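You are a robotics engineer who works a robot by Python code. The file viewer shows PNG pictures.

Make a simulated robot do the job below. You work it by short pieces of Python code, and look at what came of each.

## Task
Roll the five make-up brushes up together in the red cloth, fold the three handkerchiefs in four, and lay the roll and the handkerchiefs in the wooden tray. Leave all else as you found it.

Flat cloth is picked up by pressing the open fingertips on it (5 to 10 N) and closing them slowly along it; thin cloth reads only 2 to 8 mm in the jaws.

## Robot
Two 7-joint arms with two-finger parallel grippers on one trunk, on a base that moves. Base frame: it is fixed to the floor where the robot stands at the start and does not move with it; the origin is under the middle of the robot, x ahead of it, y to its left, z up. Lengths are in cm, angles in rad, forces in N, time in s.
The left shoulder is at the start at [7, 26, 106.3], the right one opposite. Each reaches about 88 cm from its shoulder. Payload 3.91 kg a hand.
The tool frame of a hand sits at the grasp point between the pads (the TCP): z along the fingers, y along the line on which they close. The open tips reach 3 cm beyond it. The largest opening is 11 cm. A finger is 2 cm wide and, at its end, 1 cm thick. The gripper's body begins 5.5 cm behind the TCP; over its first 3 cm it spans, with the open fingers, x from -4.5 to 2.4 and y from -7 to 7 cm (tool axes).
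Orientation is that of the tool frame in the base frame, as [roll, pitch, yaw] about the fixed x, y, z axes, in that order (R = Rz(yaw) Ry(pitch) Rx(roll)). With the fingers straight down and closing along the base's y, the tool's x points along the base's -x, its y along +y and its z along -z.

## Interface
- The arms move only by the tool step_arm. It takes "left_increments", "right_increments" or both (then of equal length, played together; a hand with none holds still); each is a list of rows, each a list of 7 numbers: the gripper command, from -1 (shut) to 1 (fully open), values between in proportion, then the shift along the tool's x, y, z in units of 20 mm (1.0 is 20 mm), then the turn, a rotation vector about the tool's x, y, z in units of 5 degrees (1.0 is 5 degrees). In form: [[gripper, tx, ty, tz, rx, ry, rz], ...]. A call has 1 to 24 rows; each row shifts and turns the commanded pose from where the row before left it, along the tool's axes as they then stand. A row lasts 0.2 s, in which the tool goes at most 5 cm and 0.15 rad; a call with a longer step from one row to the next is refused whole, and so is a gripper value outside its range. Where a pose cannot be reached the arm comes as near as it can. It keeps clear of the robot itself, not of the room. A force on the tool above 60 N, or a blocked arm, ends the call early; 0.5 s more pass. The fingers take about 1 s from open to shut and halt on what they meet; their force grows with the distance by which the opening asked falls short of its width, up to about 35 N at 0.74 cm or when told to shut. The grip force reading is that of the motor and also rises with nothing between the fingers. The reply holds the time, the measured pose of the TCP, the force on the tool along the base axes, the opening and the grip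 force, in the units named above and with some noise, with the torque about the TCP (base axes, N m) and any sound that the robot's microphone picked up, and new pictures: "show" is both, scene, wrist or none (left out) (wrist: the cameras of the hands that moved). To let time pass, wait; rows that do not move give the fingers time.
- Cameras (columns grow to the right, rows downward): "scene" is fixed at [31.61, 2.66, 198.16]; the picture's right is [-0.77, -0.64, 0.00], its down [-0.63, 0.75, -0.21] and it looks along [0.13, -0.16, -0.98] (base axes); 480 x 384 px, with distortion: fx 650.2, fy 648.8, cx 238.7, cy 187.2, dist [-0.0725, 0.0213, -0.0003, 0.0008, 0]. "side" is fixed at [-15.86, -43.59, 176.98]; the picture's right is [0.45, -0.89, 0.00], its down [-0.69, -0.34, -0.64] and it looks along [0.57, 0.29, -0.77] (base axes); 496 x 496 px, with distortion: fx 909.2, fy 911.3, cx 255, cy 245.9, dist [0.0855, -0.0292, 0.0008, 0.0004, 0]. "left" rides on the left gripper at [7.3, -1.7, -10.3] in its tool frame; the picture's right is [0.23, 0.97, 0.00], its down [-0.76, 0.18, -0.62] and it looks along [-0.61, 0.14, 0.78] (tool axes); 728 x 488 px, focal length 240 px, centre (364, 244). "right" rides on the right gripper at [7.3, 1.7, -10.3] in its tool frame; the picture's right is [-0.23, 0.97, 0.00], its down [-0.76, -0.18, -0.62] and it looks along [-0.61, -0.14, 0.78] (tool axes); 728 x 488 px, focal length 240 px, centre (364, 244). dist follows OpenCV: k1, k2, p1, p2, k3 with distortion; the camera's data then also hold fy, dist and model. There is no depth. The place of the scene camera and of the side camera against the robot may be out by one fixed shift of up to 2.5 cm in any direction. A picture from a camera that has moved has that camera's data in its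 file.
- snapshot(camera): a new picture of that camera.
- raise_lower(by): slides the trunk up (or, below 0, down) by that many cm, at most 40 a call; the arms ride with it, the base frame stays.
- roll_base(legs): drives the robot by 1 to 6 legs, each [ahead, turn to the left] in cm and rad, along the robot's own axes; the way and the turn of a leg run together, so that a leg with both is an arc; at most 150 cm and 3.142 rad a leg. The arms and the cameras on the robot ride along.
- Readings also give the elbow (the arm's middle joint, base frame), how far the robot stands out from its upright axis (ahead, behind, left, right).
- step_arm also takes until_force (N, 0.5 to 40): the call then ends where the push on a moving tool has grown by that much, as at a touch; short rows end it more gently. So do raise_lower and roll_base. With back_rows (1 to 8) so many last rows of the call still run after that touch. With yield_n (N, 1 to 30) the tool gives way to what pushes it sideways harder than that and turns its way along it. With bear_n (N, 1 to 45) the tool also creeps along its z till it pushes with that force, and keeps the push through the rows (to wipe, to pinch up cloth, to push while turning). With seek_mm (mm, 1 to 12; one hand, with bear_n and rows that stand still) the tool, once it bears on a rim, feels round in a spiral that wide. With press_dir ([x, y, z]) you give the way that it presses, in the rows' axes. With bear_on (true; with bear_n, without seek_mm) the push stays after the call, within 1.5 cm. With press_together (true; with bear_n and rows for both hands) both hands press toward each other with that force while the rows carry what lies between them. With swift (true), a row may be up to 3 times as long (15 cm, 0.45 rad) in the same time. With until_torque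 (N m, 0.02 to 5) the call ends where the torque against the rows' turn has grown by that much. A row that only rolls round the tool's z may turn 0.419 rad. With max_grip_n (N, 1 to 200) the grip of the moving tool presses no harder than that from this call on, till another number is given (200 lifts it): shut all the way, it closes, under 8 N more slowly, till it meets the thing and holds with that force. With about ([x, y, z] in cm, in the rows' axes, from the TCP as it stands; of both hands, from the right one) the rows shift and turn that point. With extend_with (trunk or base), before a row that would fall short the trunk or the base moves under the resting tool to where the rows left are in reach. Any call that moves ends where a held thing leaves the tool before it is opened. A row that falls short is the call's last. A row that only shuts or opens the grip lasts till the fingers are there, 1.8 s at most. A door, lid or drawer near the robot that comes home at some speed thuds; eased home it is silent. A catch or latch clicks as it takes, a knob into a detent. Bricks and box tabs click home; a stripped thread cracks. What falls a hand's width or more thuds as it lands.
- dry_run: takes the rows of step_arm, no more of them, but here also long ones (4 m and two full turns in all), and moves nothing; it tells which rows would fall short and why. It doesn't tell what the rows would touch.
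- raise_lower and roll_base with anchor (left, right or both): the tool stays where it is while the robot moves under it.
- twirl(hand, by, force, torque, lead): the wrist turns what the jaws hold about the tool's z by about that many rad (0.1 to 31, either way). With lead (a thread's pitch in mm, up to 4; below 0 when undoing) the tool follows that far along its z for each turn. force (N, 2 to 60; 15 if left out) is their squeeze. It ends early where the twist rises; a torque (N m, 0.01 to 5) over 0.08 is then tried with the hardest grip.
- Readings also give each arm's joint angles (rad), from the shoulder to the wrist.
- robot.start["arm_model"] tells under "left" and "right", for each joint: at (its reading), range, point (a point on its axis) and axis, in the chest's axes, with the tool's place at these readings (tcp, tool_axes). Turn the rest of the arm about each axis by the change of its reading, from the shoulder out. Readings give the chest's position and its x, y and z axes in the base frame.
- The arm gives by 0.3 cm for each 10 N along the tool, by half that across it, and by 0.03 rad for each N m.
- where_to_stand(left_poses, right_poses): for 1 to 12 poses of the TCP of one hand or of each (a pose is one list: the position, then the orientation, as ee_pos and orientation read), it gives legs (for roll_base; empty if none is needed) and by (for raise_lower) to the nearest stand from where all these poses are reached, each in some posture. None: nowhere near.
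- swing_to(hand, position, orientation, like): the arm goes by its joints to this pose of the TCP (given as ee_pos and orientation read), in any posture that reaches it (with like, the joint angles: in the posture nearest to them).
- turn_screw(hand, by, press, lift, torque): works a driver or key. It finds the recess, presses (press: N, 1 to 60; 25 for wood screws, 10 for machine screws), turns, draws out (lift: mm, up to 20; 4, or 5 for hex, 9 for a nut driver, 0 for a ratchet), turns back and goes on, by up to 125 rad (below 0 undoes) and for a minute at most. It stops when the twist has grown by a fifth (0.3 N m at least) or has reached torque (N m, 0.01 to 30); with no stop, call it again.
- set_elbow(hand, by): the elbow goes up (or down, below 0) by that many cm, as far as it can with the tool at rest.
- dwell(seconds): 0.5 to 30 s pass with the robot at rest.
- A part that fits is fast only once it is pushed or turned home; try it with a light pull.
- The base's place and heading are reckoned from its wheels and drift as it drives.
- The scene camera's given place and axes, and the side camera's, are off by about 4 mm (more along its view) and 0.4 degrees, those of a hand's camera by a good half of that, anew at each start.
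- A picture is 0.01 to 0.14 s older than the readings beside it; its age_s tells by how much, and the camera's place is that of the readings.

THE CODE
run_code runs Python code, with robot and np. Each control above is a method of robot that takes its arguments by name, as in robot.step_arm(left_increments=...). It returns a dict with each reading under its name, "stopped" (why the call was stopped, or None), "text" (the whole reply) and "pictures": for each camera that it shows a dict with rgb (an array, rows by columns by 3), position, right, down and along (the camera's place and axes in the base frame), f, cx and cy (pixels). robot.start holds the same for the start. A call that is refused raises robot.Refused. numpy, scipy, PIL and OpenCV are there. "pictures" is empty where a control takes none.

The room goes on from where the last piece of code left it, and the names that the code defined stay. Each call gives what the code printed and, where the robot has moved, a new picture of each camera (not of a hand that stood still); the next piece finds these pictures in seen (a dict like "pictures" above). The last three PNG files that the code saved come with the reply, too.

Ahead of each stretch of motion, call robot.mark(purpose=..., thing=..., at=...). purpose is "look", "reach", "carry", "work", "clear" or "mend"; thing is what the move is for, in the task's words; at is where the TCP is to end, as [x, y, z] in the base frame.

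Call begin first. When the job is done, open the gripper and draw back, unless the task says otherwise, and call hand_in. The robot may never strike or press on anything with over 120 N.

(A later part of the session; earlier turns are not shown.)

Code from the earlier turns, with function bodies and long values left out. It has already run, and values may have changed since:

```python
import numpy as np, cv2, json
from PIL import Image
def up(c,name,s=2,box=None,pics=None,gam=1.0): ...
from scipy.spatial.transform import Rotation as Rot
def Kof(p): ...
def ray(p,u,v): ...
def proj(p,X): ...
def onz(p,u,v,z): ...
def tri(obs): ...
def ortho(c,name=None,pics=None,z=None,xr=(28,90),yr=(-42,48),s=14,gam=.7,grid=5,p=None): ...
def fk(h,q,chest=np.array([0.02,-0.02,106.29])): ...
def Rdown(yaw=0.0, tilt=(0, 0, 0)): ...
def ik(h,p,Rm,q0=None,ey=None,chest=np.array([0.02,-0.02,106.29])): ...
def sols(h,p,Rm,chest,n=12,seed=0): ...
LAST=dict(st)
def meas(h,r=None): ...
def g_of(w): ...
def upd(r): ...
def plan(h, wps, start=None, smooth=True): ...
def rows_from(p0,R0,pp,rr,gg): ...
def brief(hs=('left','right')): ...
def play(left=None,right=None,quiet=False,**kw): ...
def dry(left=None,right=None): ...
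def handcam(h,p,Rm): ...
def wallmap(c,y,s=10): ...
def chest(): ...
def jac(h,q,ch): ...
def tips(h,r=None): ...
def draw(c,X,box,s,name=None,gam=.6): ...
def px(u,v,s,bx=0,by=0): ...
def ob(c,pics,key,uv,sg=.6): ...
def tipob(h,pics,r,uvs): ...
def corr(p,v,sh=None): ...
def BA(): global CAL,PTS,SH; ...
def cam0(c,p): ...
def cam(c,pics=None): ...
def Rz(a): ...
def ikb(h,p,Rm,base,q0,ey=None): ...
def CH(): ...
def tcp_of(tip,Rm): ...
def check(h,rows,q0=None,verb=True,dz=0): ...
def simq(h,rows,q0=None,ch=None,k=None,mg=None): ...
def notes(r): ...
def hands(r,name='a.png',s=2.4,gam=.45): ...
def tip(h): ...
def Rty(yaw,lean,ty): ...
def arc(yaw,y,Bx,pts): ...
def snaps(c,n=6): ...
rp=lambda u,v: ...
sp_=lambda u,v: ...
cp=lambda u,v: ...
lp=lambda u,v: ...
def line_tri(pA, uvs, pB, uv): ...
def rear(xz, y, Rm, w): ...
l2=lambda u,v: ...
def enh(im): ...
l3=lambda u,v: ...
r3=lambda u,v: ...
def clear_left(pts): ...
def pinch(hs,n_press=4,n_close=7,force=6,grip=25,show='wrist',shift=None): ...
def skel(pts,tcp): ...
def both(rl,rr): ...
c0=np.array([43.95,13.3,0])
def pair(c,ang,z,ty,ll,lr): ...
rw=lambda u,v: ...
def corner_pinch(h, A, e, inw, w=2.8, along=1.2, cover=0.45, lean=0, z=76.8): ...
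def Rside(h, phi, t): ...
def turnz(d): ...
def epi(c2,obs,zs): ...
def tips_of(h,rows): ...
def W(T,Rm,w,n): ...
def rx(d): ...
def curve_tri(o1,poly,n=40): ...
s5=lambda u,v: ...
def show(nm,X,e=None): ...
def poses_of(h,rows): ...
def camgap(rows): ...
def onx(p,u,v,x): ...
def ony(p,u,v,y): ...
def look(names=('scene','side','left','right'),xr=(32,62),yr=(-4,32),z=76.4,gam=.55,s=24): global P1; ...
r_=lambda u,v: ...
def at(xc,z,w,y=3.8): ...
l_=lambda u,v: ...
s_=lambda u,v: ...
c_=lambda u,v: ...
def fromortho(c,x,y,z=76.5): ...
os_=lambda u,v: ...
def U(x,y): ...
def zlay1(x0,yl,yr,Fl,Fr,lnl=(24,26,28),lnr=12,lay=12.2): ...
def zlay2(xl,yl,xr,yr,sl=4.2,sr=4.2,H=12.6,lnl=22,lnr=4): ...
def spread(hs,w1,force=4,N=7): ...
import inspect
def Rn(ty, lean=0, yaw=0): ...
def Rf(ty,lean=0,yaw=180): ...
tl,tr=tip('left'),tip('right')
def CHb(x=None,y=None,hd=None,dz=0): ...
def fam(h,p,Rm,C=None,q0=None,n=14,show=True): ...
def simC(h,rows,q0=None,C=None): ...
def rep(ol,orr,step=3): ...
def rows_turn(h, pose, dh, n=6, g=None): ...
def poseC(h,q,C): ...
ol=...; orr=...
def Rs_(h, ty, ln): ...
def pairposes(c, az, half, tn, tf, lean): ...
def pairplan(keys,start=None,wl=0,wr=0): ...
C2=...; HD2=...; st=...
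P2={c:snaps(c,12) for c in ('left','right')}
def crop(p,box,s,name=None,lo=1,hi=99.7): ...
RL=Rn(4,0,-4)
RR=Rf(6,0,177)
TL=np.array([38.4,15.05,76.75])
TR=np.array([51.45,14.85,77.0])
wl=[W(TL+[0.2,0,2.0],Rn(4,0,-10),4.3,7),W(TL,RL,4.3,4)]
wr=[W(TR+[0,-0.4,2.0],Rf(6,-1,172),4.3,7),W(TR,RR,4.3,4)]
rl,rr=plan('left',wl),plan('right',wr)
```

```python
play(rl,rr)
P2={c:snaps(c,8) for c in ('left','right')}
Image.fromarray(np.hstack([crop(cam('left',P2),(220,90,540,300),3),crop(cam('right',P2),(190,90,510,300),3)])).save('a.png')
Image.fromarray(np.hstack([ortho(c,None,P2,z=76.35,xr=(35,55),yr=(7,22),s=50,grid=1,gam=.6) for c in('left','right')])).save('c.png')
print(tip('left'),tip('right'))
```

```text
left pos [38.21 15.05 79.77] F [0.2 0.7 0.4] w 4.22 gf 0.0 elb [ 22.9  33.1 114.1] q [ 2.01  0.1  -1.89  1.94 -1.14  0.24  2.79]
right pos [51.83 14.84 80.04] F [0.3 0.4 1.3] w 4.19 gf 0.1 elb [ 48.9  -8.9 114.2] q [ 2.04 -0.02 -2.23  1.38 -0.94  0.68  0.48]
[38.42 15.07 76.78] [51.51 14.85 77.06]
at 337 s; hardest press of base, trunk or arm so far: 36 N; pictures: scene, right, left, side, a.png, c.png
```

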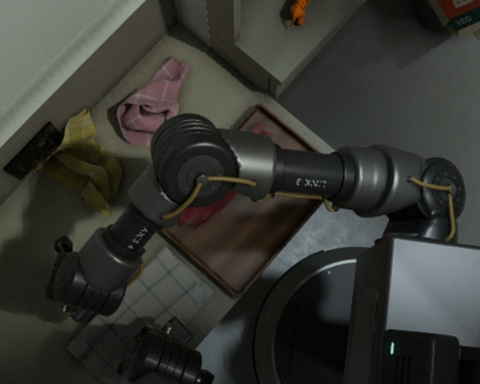

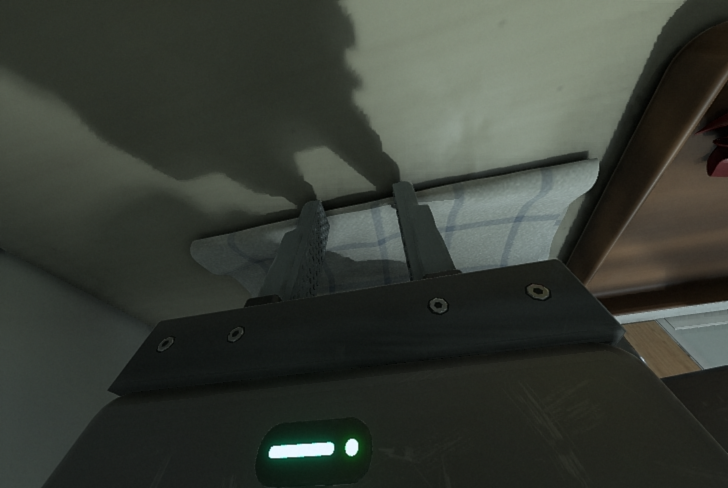

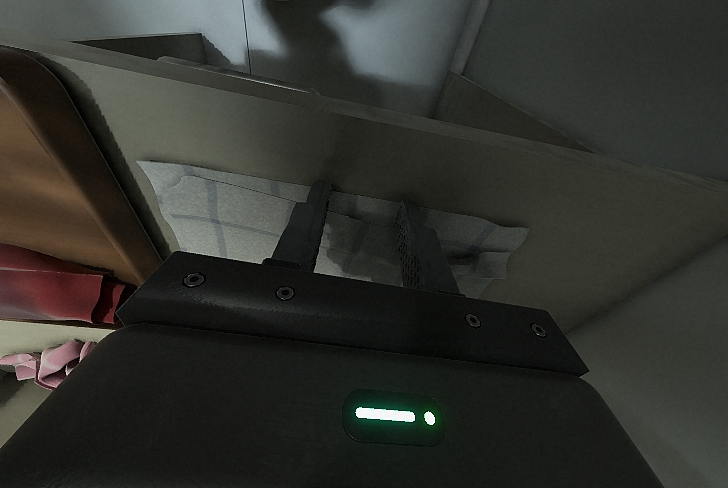

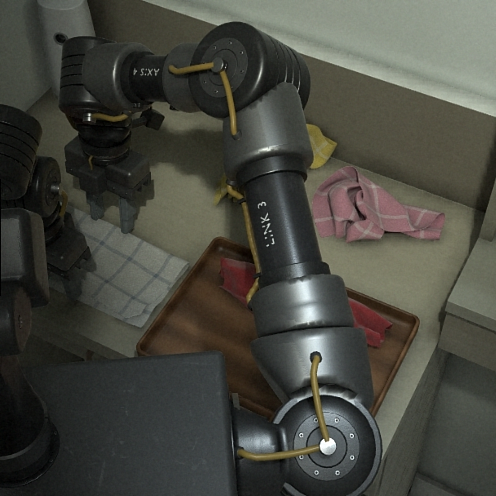

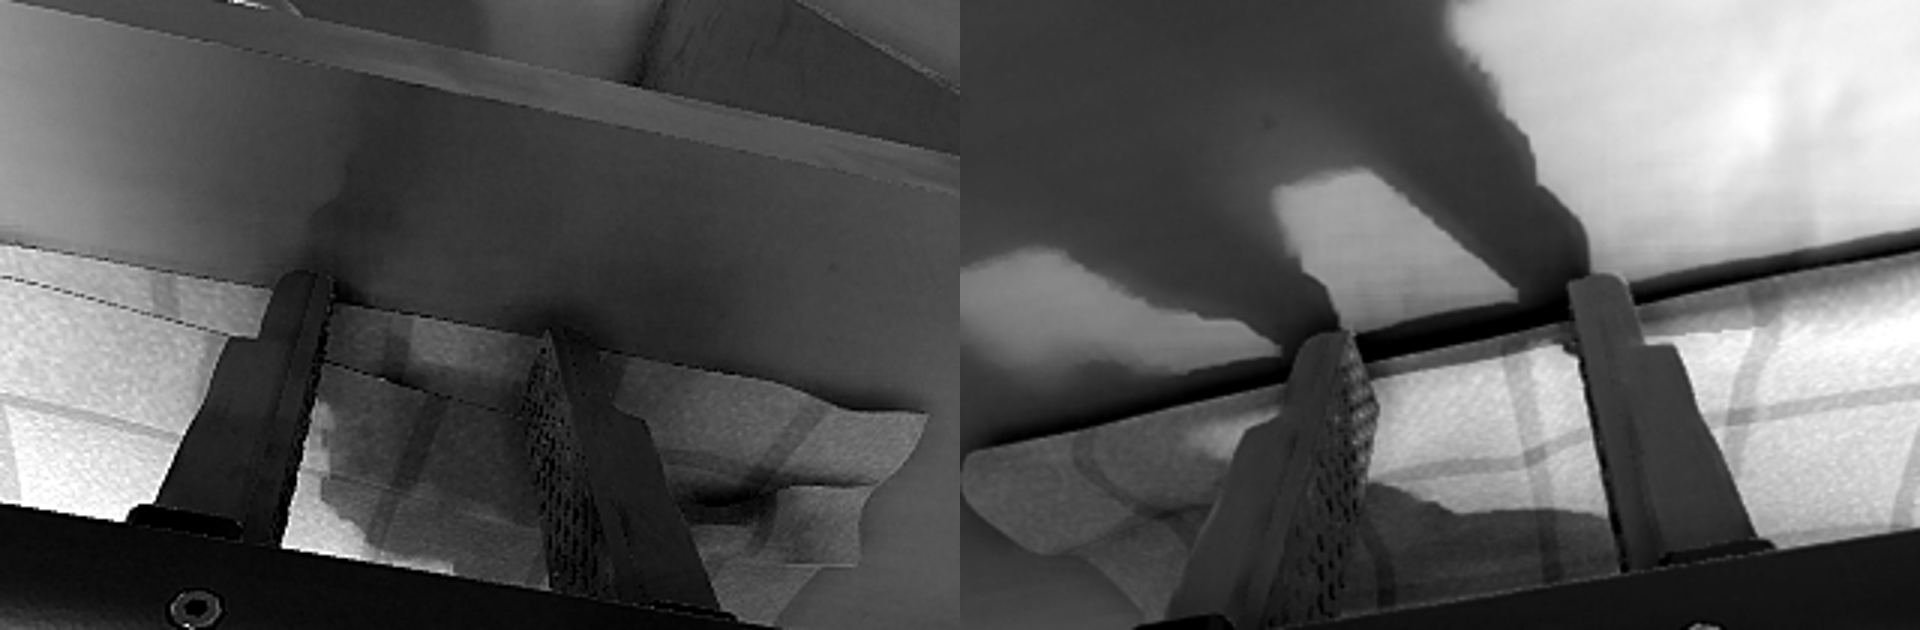

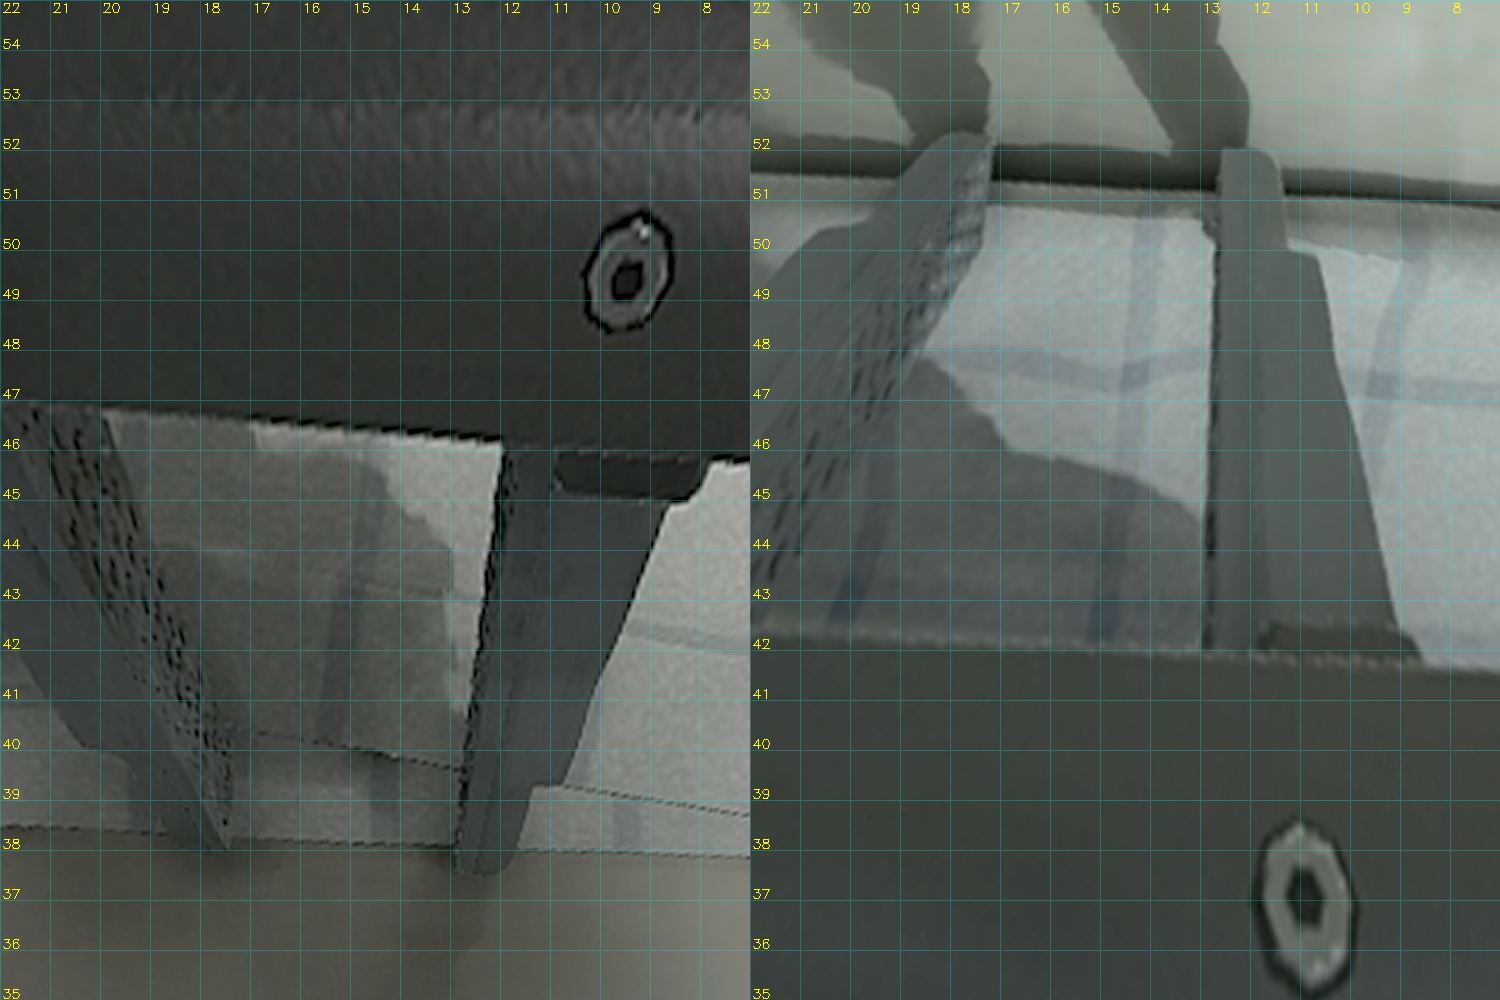

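```python
r=pinch(['left','right'],n_press=4,n_close=8,force=7,grip=30)
P2={c:snaps(c,8) for c in ('left','right')}
Image.fromarray(np.hstack([crop(cam('left',P2),(130,90,560,300),2),crop(cam('right',P2),(170,90,600,300),2)])).save('a.png')
print(tip('left'),tip('right'))
```

```text
left pos [38.26 14.97 79.1 ] F [-0.2  1.8  8.2] w 0.17 gf 34.9 elb [ 23.2  33.2 113.4] q [ 1.99  0.09 -1.9   1.94 -1.14  0.22  2.78]
right pos [51.6  14.83 79.09] F [ 0.7 -0.5  6.9] w 0.17 gf 34.8 elb [ 49.2  -8.8 113.5] q [ 2.02 -0.02 -2.22  1.38 -0.94  0.65  0.49]
[38.48 14.97 76.11] [51.29 14.85 76.11]
at 343 s; hardest press of base, trunk or arm so far: 36 N; pictures: scene, right, left, side, a.png
```

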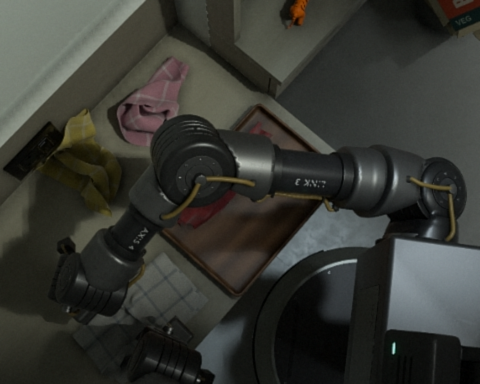

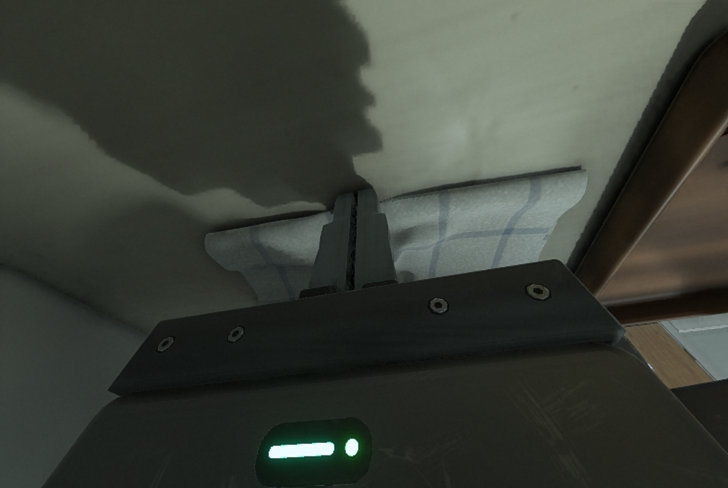

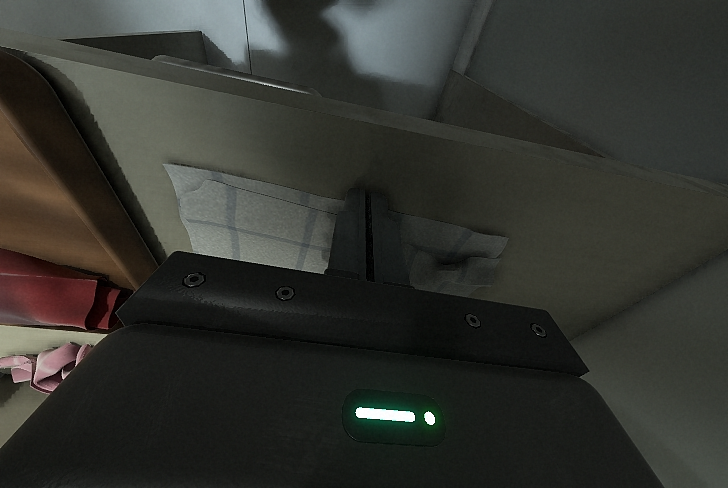

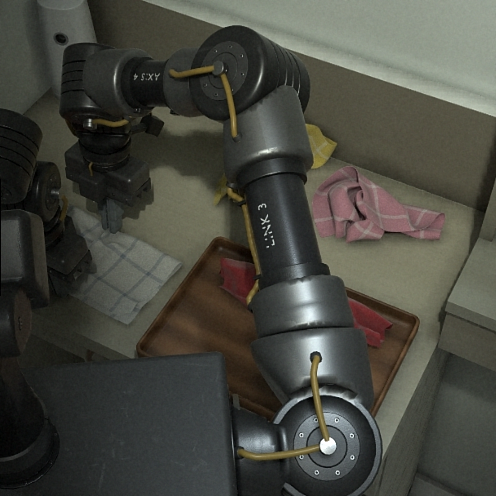

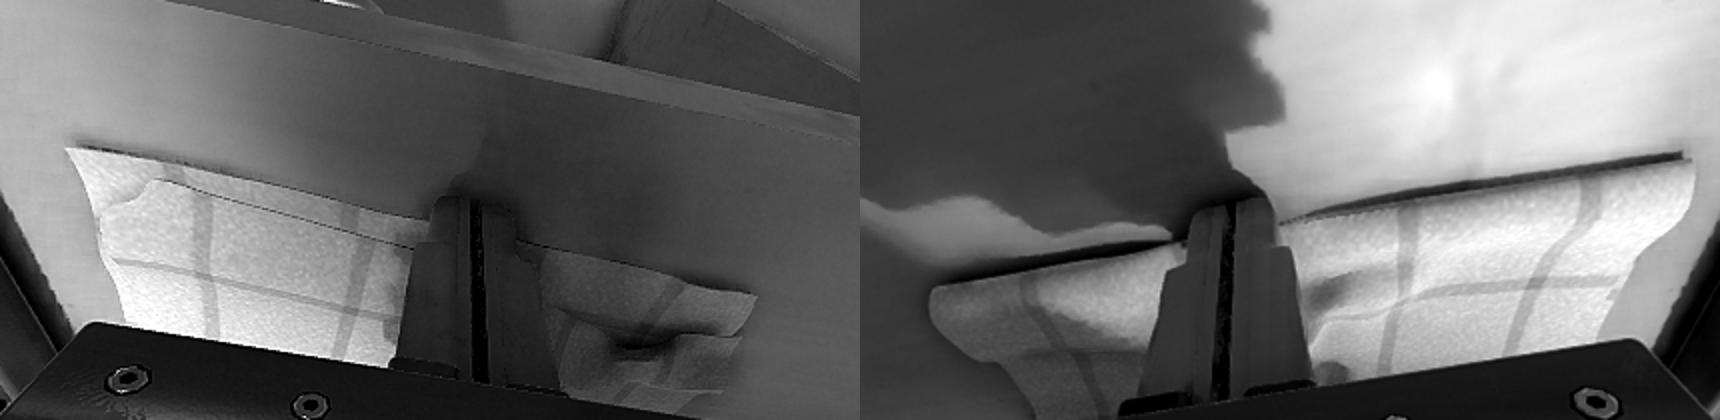

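```python
robot.mark(purpose='work',thing='white handkerchief (second fold: lifting it by the centre line)',at=[38.3,14.5,91])
TL,TR=tip('left'),tip('right');RL,RR=meas('left')[1],meas('right')[1]
rl=plan('left',[W(TL+[-0.05,0,3],RL,0,5),W(TL+[-0.1,-0.5,12],RL,0,9)])
rr=plan('right',[W(TR+[0.05,0,3],RR,0,5),W(TR+[0.1,-0.5,12],RR,0,9)])
if both(rl,rr): play(rl,rr,max_grip_n=30)
P2={c:snaps(c,8) for c in ('left','right','side')}
Image.fromarray(np.hstack([crop(cam('left',P2),(220,120,540,320),3),crop(cam('right',P2),(190,120,510,320),3)])).save('a.png')
crop(cam('side',P2),(0,100,220,350),4,'b.png');
```

```text
left: end elbow [ 19.14  31.75 120.72] q [ 2.2   0.12 -1.76  1.87 -1.24  0.5   2.73] err 0.00 elbow ymax/xmax 33.4/23.0 gaps wall/dryer [ 1.52 10.56]
right: end elbow [ 45.87 -10.49 120.12] q [ 2.21 -0.03 -2.18  1.3  -1.09  0.88  0.38] err 0.00 elbow ymax/xmax -8.9/49.1
arm-arm min 13.1 end 13.1
dry: every row is in reach
left pos [38.24 14.56 90.72] F [ 0.5  0.3 -0.4] w 0.17 gf 34.6 elb [ 19.2  31.7 120.7] q [ 2.21  0.12 -1.78  1.87 -1.23  0.5   2.73]
right pos [51.74 14.38 90.7 ] F [-0.1  0.2 -0.6] w 0.17 gf 34.9 elb [ 45.8 -10.5 120.2] q [ 2.22 -0.03 -2.2   1.31 -1.05  0.89  0.4 ]
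at 347 s; hardest press of base, trunk or arm so far: 36 N; pictures: scene, right, left, side, a.png, b.png
```

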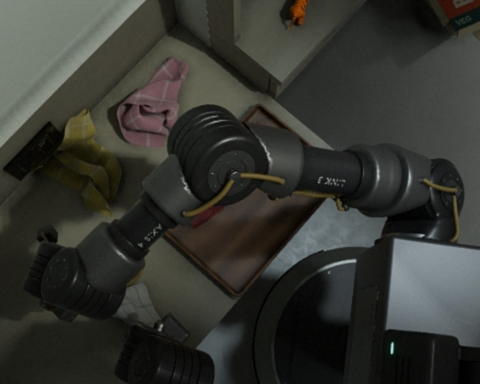

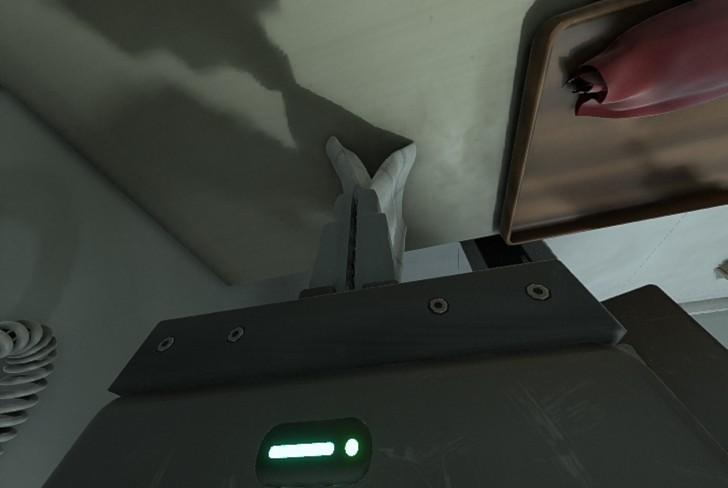

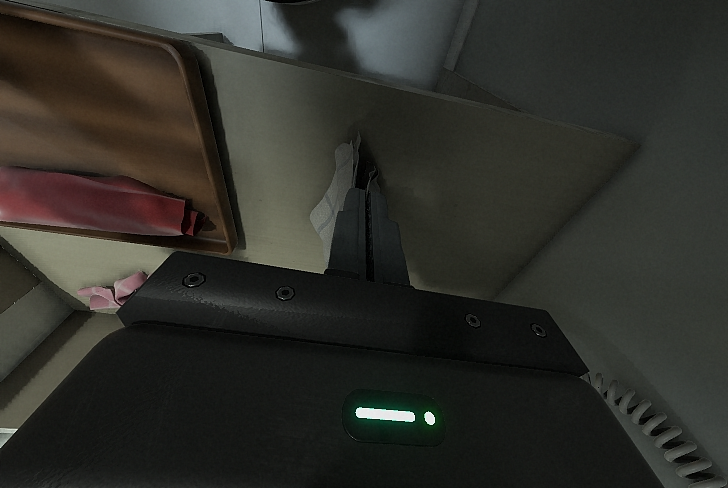

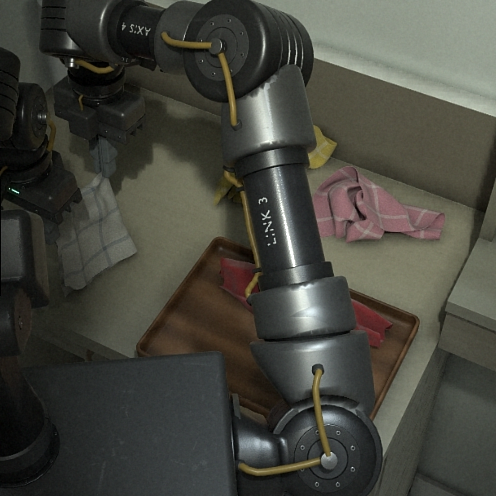

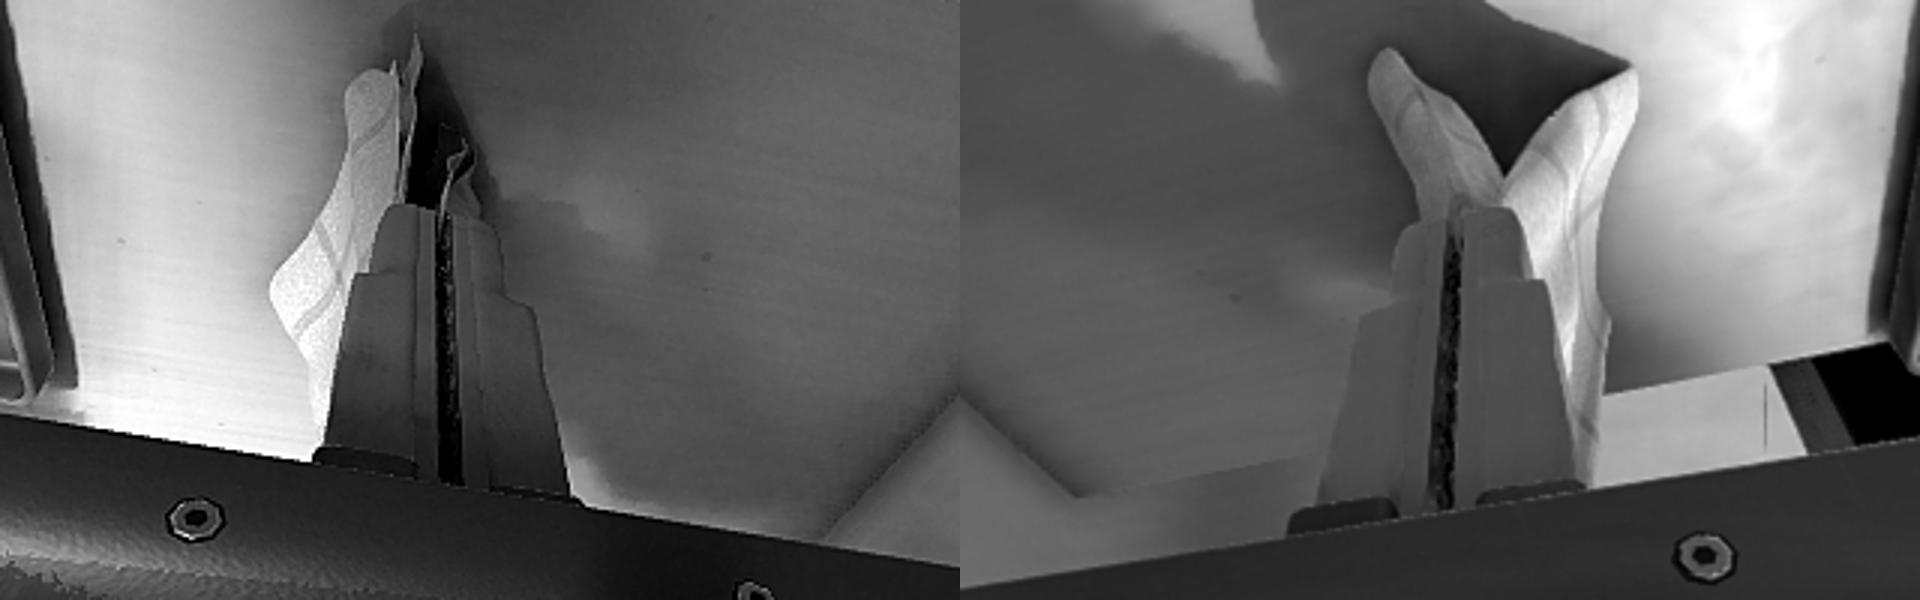

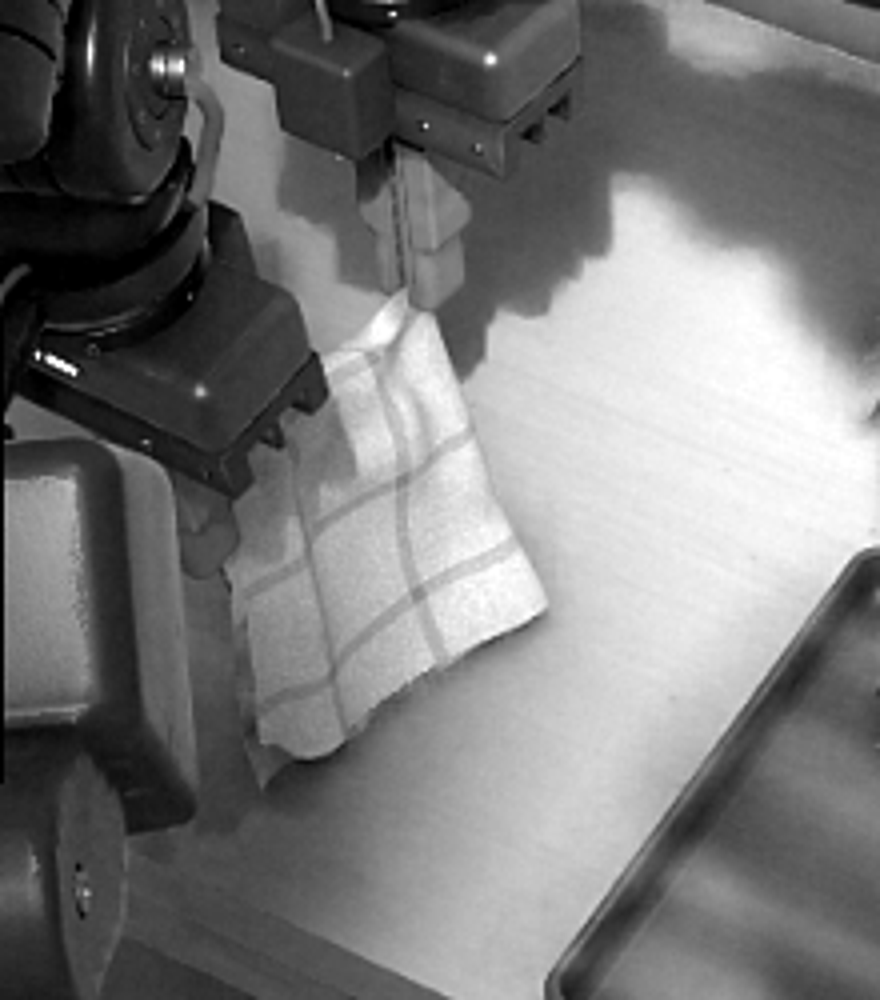

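```python
pl,pr,ps=cam('left',P2),cam('right',P2),cam('side',P2)
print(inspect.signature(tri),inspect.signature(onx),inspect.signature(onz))
print('right half, open corner',onx(pl,(220+415/3,120+35/3),38.3),' left half',onx(pl,(220+445/3,120+125/3),38.5))
print('fold corners',onx(pr,(190+(1635-960)/3,120+68/3),51.2),onx(pr,(190+(1385-960)/3,120+48/3),51.5))
print(tip('left'),tip('right'))
def turnpose(pose,dh):
    bx,by,_=LAST['robot x, y, heading'];c=np.array([bx,by,0]);Z=Rot.from_euler('z',dh).as_matrix();return c+Z@(pose[0]-c),Z@pose[1]
HD2=0.08;dh=HD2-LAST['robot x, y, heading'][2]
c0=turnpose((np.array([30.3,-21.6,90.5]),np.eye(3)),-dh)[0];print(c0)
half=np.linalg.norm(tip('left')-tip('right'))/2;print(half)
rl,rr=pairplan([((41.5,7,91.5),-20,half,6,6,5,7),(c0,-90-np.degrees(dh),half,11,2,20,11)])
ol,orr=simC('left',rl),simC('right',rr);rep(ol,orr)
C2=CHb(hd=HD2);st=(poseC('left',ol[-1][0],C2),poseC('right',orr[-1][0],C2))
r2l,r2r=pairplan([((30.3,-21.6,86.5),-90,half,11,2,22,4),((38,-21.6,85),-90,half,11,2,27,7),((42,-21.6,82.3),-90,half,11,2,31,5),((46,-21.6,78.8),-90,half,11,2,35,6)],st)
rep(simC('left',r2l,ol[-1][0],C2),simC('right',r2r,orr[-1][0],C2))
print(both(rl,rr))
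```

```text
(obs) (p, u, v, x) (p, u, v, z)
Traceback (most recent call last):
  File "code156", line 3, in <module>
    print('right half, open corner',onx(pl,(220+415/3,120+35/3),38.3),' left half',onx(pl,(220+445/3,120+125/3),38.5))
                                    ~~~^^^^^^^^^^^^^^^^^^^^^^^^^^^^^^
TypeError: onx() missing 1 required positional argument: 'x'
at 347 s; hardest press of base, trunk or arm so far: 36 N; pictures: none, as the robot has not moved
```

```python
print('right half, open corner',onx(pl,220+415/3,120+35/3,38.3),' left half',onx(pl,220+445/3,120+125/3,38.5))
print('fold corners',onx(pr,190+(1635-960)/3,120+68/3,51.2),onx(pr,190+(1385-960)/3,120+48/3,51.5))
print(tip('left'),tip('right'))
def turnpose(pose,dh):
    bx,by,_=LAST['robot x, y, heading'];c=np.array([bx,by,0]);Z=Rot.from_euler('z',dh).as_matrix();return c+Z@(pose[0]-c),Z@pose[1]
HD2=0.08;dh=HD2-LAST['robot x, y, heading'][2]
c0=turnpose((np.array([30.3,-21.6,90.5]),np.eye(3)),-dh)[0];print(c0)
half=np.linalg.norm(tip('left')-tip('right'))/2;print(half)
rl,rr=pairplan([((41.5,7,91.5),-20,half,6,6,5,7),(c0,-90-np.degrees(dh),half,11,2,20,11)])
ol,orr=simC('left',rl),simC('right',rr);rep(ol,orr)
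C2=CHb(hd=HD2);st=(poseC('left',ol[-1][0],C2),poseC('right',orr[-1][0],C2))
r2l,r2r=pairplan([((30.3,-21.6,86.5),-90,half,11,2,22,4),((38,-21.6,85),-90,half,11,2,27,7),((42,-21.6,82.3),-90,half,11,2,31,5),((46,-21.6,78.8),-90,half,11,2,35,6)],st)
rep(simC('left',r2l,ol[-1][0],C2),simC('right',r2r,orr[-1][0],C2))
print(both(rl,rr))
```

```text
right half, open corner [38.3  13.83 74.88]  left half [38.5  14.84 81.26]
fold corners [51.2   9.76 80.86] [51.5  17.15 74.5 ]
[38.44 14.56 87.73] [51.43 14.39 87.72]
[31.54 -7.3  90.5 ]
6.494173758498284
0 [ 2.21  0.13 -1.77  1.87 -1.22  0.5   2.7 ] [ 19.  32. 121.] 0.0 | [ 2.22 -0.03 -2.19  1.32 -1.08  0.89  0.43] [ 46. -11. 120.] 0.0 13.2
3 [ 2.23  0.14 -1.71  1.91 -1.19  0.55  2.64] [ 18.  32. 122.] 0.0 | [ 2.28  0.08 -2.11  1.48 -1.15  0.86  0.59] [ 47. -14. 122.] 0.0 14.2
6 [ 2.25  0.15 -1.64  1.95 -1.16  0.59  2.62] [ 18.  32. 122.] 0.0 | [ 2.32  0.21 -2.02  1.69 -1.2   0.83  0.79] [ 48. -19. 123.] 0.0 15.1
9 [ 2.22  0.14 -1.6   1.99 -1.1   0.63  2.53] [ 18.  32. 122.] 0.0 | [ 2.33  0.34 -1.92  1.93 -1.21  0.83  1.13] [ 50. -24. 123.] 0.0 14.8
12 [ 2.19  0.11 -1.55  2.02 -1.04  0.66  2.46] [ 20.  31. 121.] 0.0 | [ 2.34  0.49 -1.81  2.2  -1.16  0.86  1.54] [ 51. -29. 122.] 0.0 14.6
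15 [ 2.15  0.07 -1.52  2.02 -0.99  0.7   2.34] [ 21.  30. 120.] 0.0 | [ 2.34  0.6  -1.73  2.4  -1.07  0.91  1.93] [ 52. -33. 121.] 0.0 15.0
17 [ 2.13  0.06 -1.53  2.   -0.96  0.75  2.22] [ 21.  30. 119.] 0.0 | [ 2.34  0.64 -1.73  2.43 -1.03  0.93  2.1 ] [ 52. -35. 121.] 0.0 15.2
0 [ 2.12  0.06 -1.54  2.   -0.96  0.75  2.22] [ 39.  16. 119.] 0.0 | [ 2.32  0.64 -1.73  2.43 -1.03  0.92  2.1 ] [ 36. -55. 120.] 0.0 15.2
3 [ 2.05  0.05 -1.59  2.02 -0.94  0.68  2.2 ] [ 40.  16. 116.] 0.0 | [ 2.24  0.62 -1.78  2.46 -1.01  0.82  2.1 ] [ 38. -55. 118.] 0.0 15.2
6 [ 2.03  0.04 -1.64  1.93 -0.95  0.73  2.1 ] [ 41.  16. 115.] 0.0 | [ 2.2   0.61 -1.83  2.36 -1.06  0.83  1.97] [ 39. -54. 118.] 0.0 15.2
9 [ 2.03  0.02 -1.74  1.76 -0.98  0.83  1.93] [ 41.  15. 115.] 0.0 | [ 2.18  0.56 -1.92  2.18 -1.15  0.86  1.75] [ 40. -53. 117.] 0.0 15.2
12 [ 2.01 -0.02 -1.82  1.62 -0.98  0.91  1.81] [ 41.  14. 114.] 0.0 | [ 2.15  0.52 -1.99  2.05 -1.19  0.89  1.61] [ 42. -51. 116.] 0.0 15.2
15 [ 1.99 -0.06 -1.91  1.5  -0.98  0.98  1.71] [ 42.  12. 113.] 0.0 | [ 2.1   0.47 -2.06  1.92 -1.21  0.91  1.49] [ 43. -49. 115.] 0.0 15.2
18 [ 1.96 -0.12 -2.02  1.35 -0.96  1.07  1.61] [ 42.  10. 112.] 0.0 | [ 2.06  0.41 -2.15  1.78 -1.21  0.94  1.36] [ 44. -47. 114.] 0.0 15.2
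21 [ 1.93 -0.17 -2.1   1.24 -0.95  1.16  1.55] [ 42.   8. 110.] 0.0 | [ 2.03  0.36 -2.21  1.68 -1.22  0.98  1.27] [ 45. -46. 113.] 0.0 15.2
21 [ 1.93 -0.17 -2.1   1.24 -0.95  1.16  1.55] [ 42.   8. 110.] 0.0 | [ 2.03  0.36 -2.21  1.68 -1.22  0.98  1.27] [ 45. -46. 113.] 0.0 15.2
left: end elbow [ 21.46  30.29 119.08] q [ 2.13  0.06 -1.53  2.   -0.96  0.75  2.22] err 0.00 elbow ymax/xmax 32.1/21.5 gaps wall/dryer [ 2.75 11.13]
right: end elbow [ 52.01 -34.56 120.76] q [ 2.34  0.64 -1.73  2.43 -1.03  0.93  2.1 ] err 0.00 elbow ymax/xmax -10.6/52.0
arm-arm min 13.2 end 15.2
dry: every row is in reach
True
at 347 s; hardest press of base, trunk or arm so far: 36 N; pictures: scene, side
```

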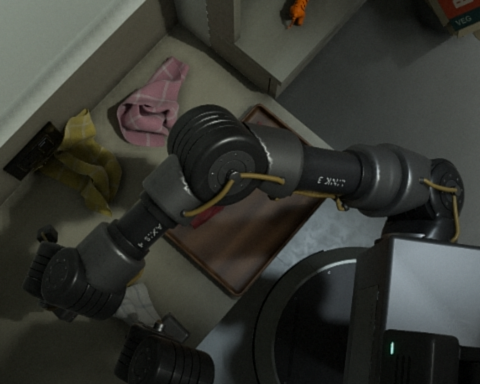

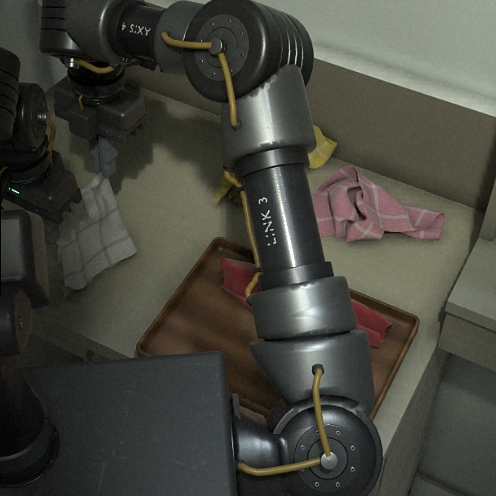

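```python
robot.mark(purpose='carry',thing='white handkerchief (folded in four) to the wooden tray',at=[47.5,-15.1,81.3])
r=play(rl,rr,max_grip_n=30)
if not r['stopped']:
    r=upd(robot.roll_base(legs=[[0,float(dh)]]));print(r['stopped'],r['robot x, y, heading']);brief(['left','right'])
P2={c:snaps(c,8) for c in ('left','right','side','scene')}
print(tip('left'),tip('right'))
Image.fromarray(np.hstack([ortho(c,None,P2,z=78.4,xr=(28,60),yr=(-36,4),s=22,grid=2,gam=.6) for c in('left','right')])).save('a.png')
Image.fromarray(np.hstack([ortho(c,None,P2,z=78.4,xr=(28,60),yr=(-36,4),s=22,grid=2,gam=.6) for c in('scene','side')])).save('b.png')
```

```text
left pos [29.07 -0.65 93.28] F [ 0.5 -0.2 -0.7] w 0.17 gf 34.8 elb [ 21.3  30.2 119.4] q [ 2.14  0.06 -1.54  2.   -0.95  0.75  2.22]
right pos [ 35.59 -12.71  93.48] F [ 0.1  0.4 -0.7] w 0.17 gf 35.1 elb [ 52.  -34.6 120.8] q [ 2.34  0.64 -1.73  2.42 -1.03  0.94  2.09]
None [1.62, -11.97, 0.079]
left pos [ 31.14 -14.52  93.25] F [ 0.7 -0.4 -0.5] w 0.17 gf 35.3 elb [ 38.5  16.3 119.4] q [ 2.14  0.06 -1.54  2.   -0.95  0.75  2.22]
right pos [ 31.28 -28.26  93.45] F [ 0.6  0.4 -0.7] w 0.17 gf 34.8 elb [ 35.7 -55.4 120.8] q [ 2.34  0.64 -1.73  2.43 -1.03  0.94  2.09]
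[ 30.14 -15.09  90.48] [ 30.24 -28.16  90.64]
at 355 s; hardest press of base, trunk or arm so far: 36 N; pictures: scene, right, left, side, a.png, b.png
```

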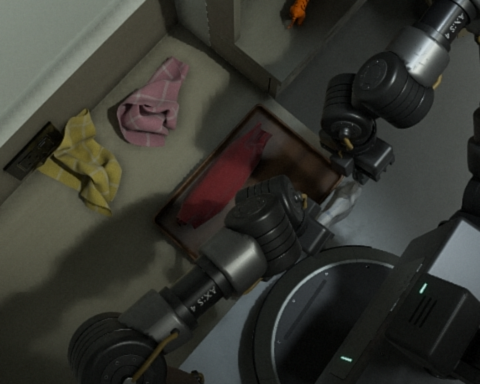

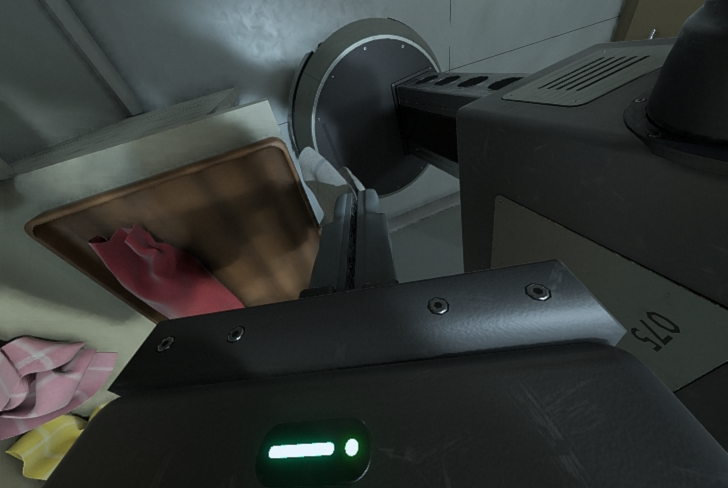

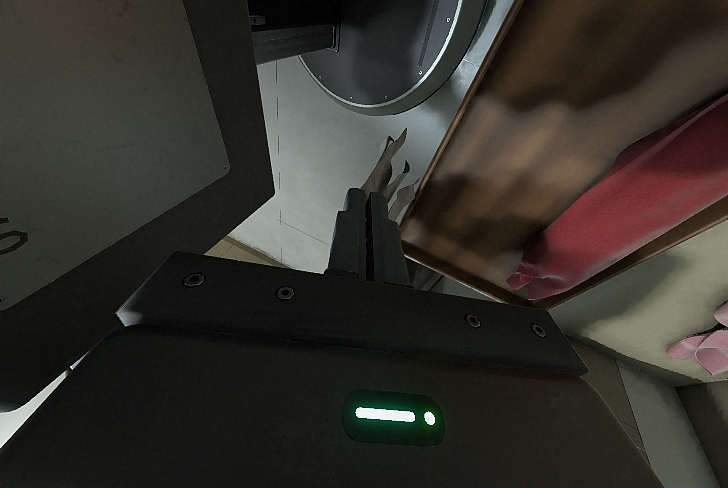

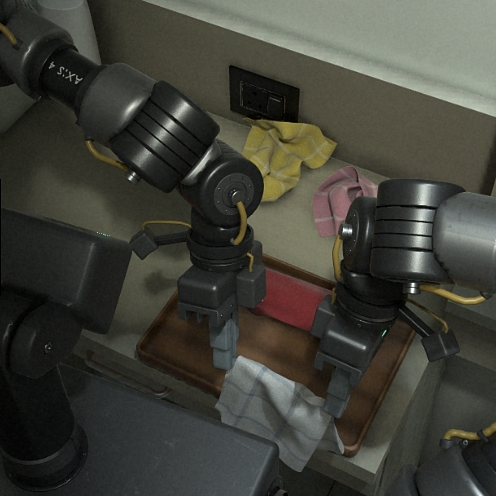

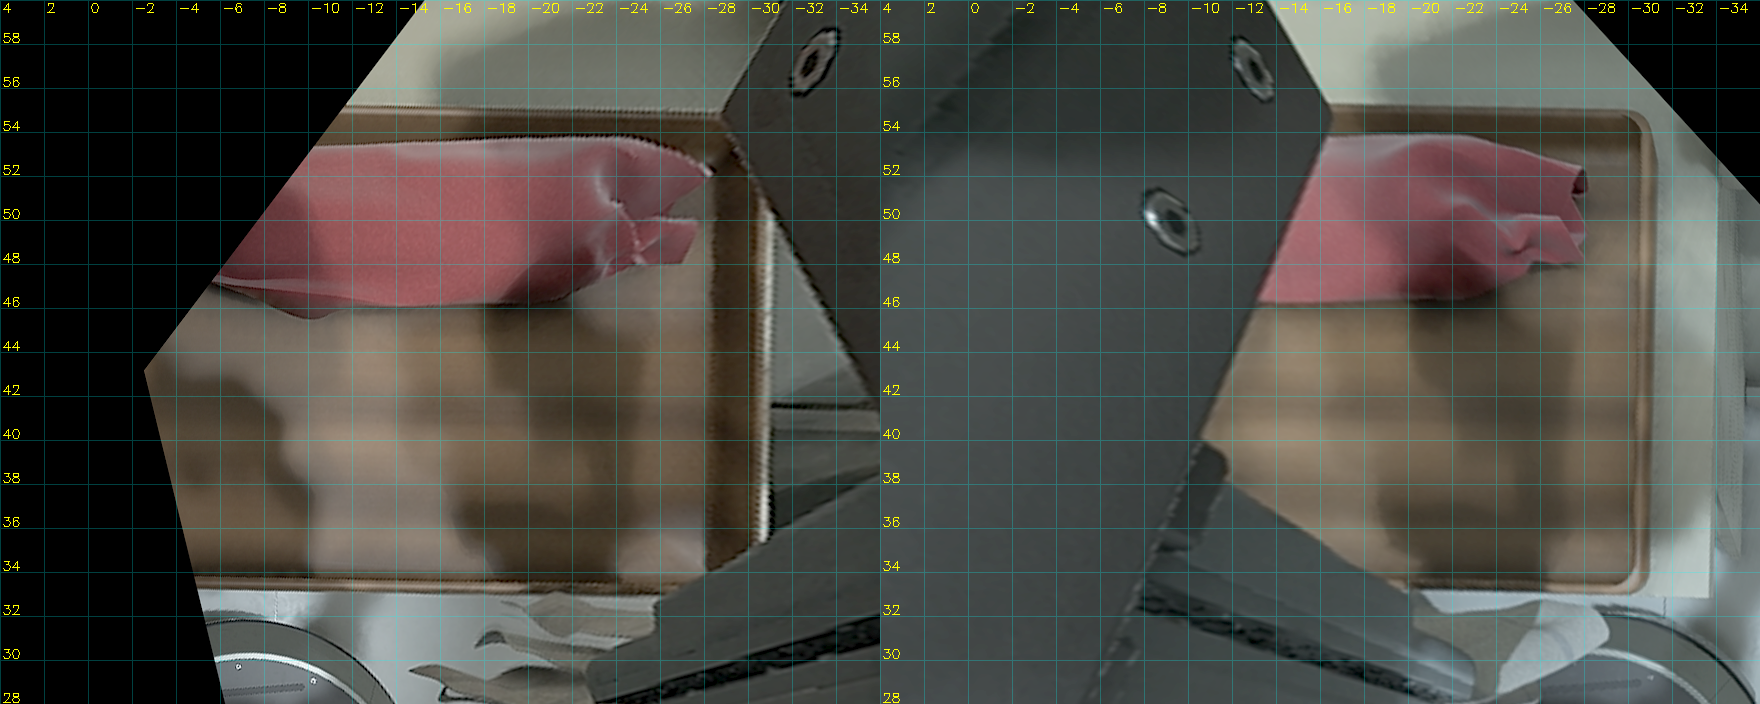

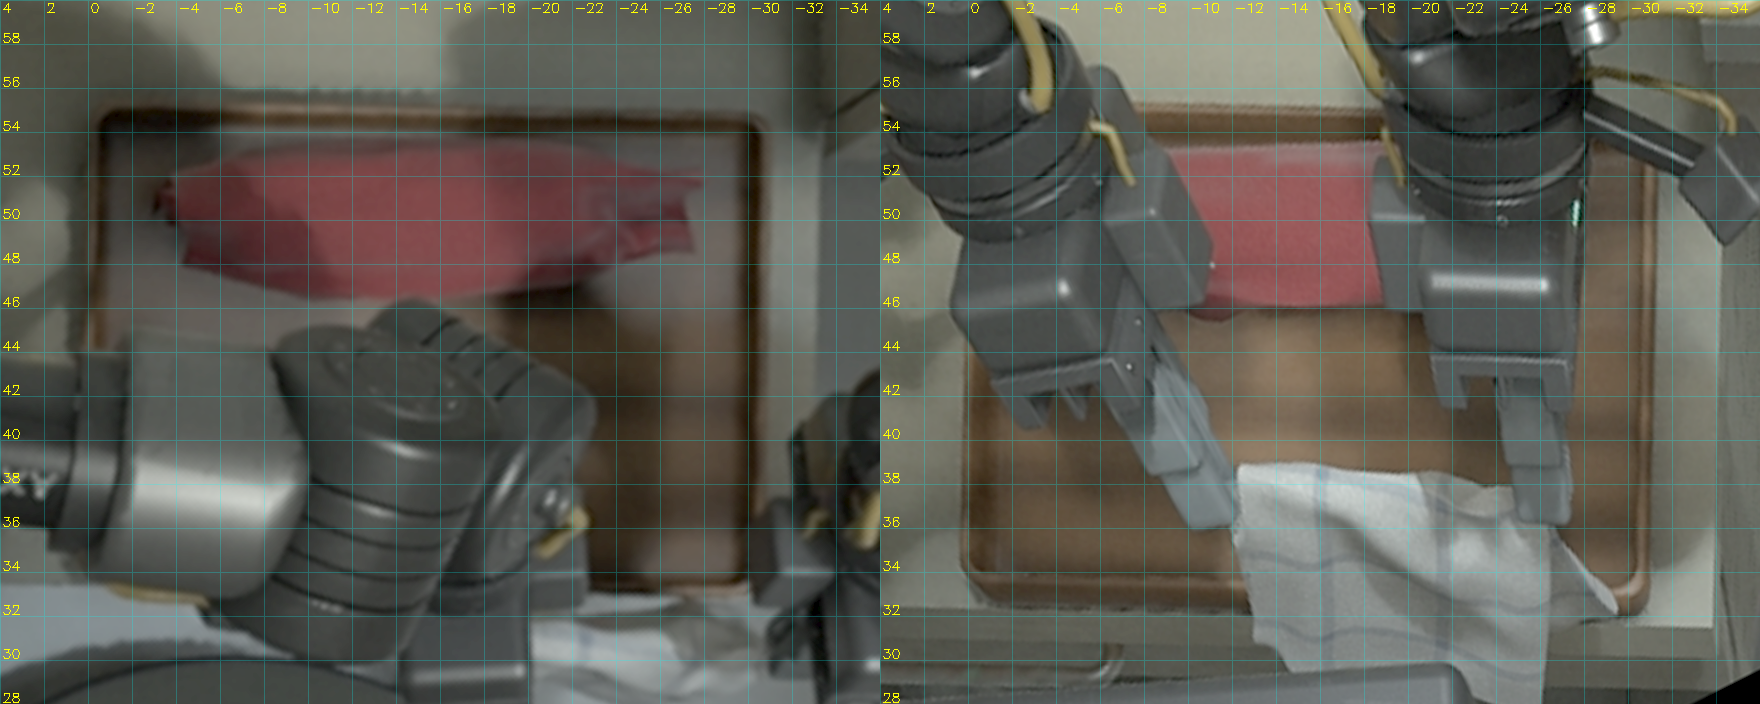

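```python
A=crop(cam('side',P2),(200,340,360,490),6);B=crop(cam('scene',P2),(290,140,390,240),9)
Image.fromarray(np.hstack([A,B])).save('a.png')
A=crop(cam('left',P2),(330,110,450,260),6);B=crop(cam('right',P2),(280,110,400,260),6)
Image.fromarray(np.hstack([A,B])).save('b.png')
```

```text
at 355 s; hardest press of base, trunk or arm so far: 36 N; pictures: a.png, b.png
```

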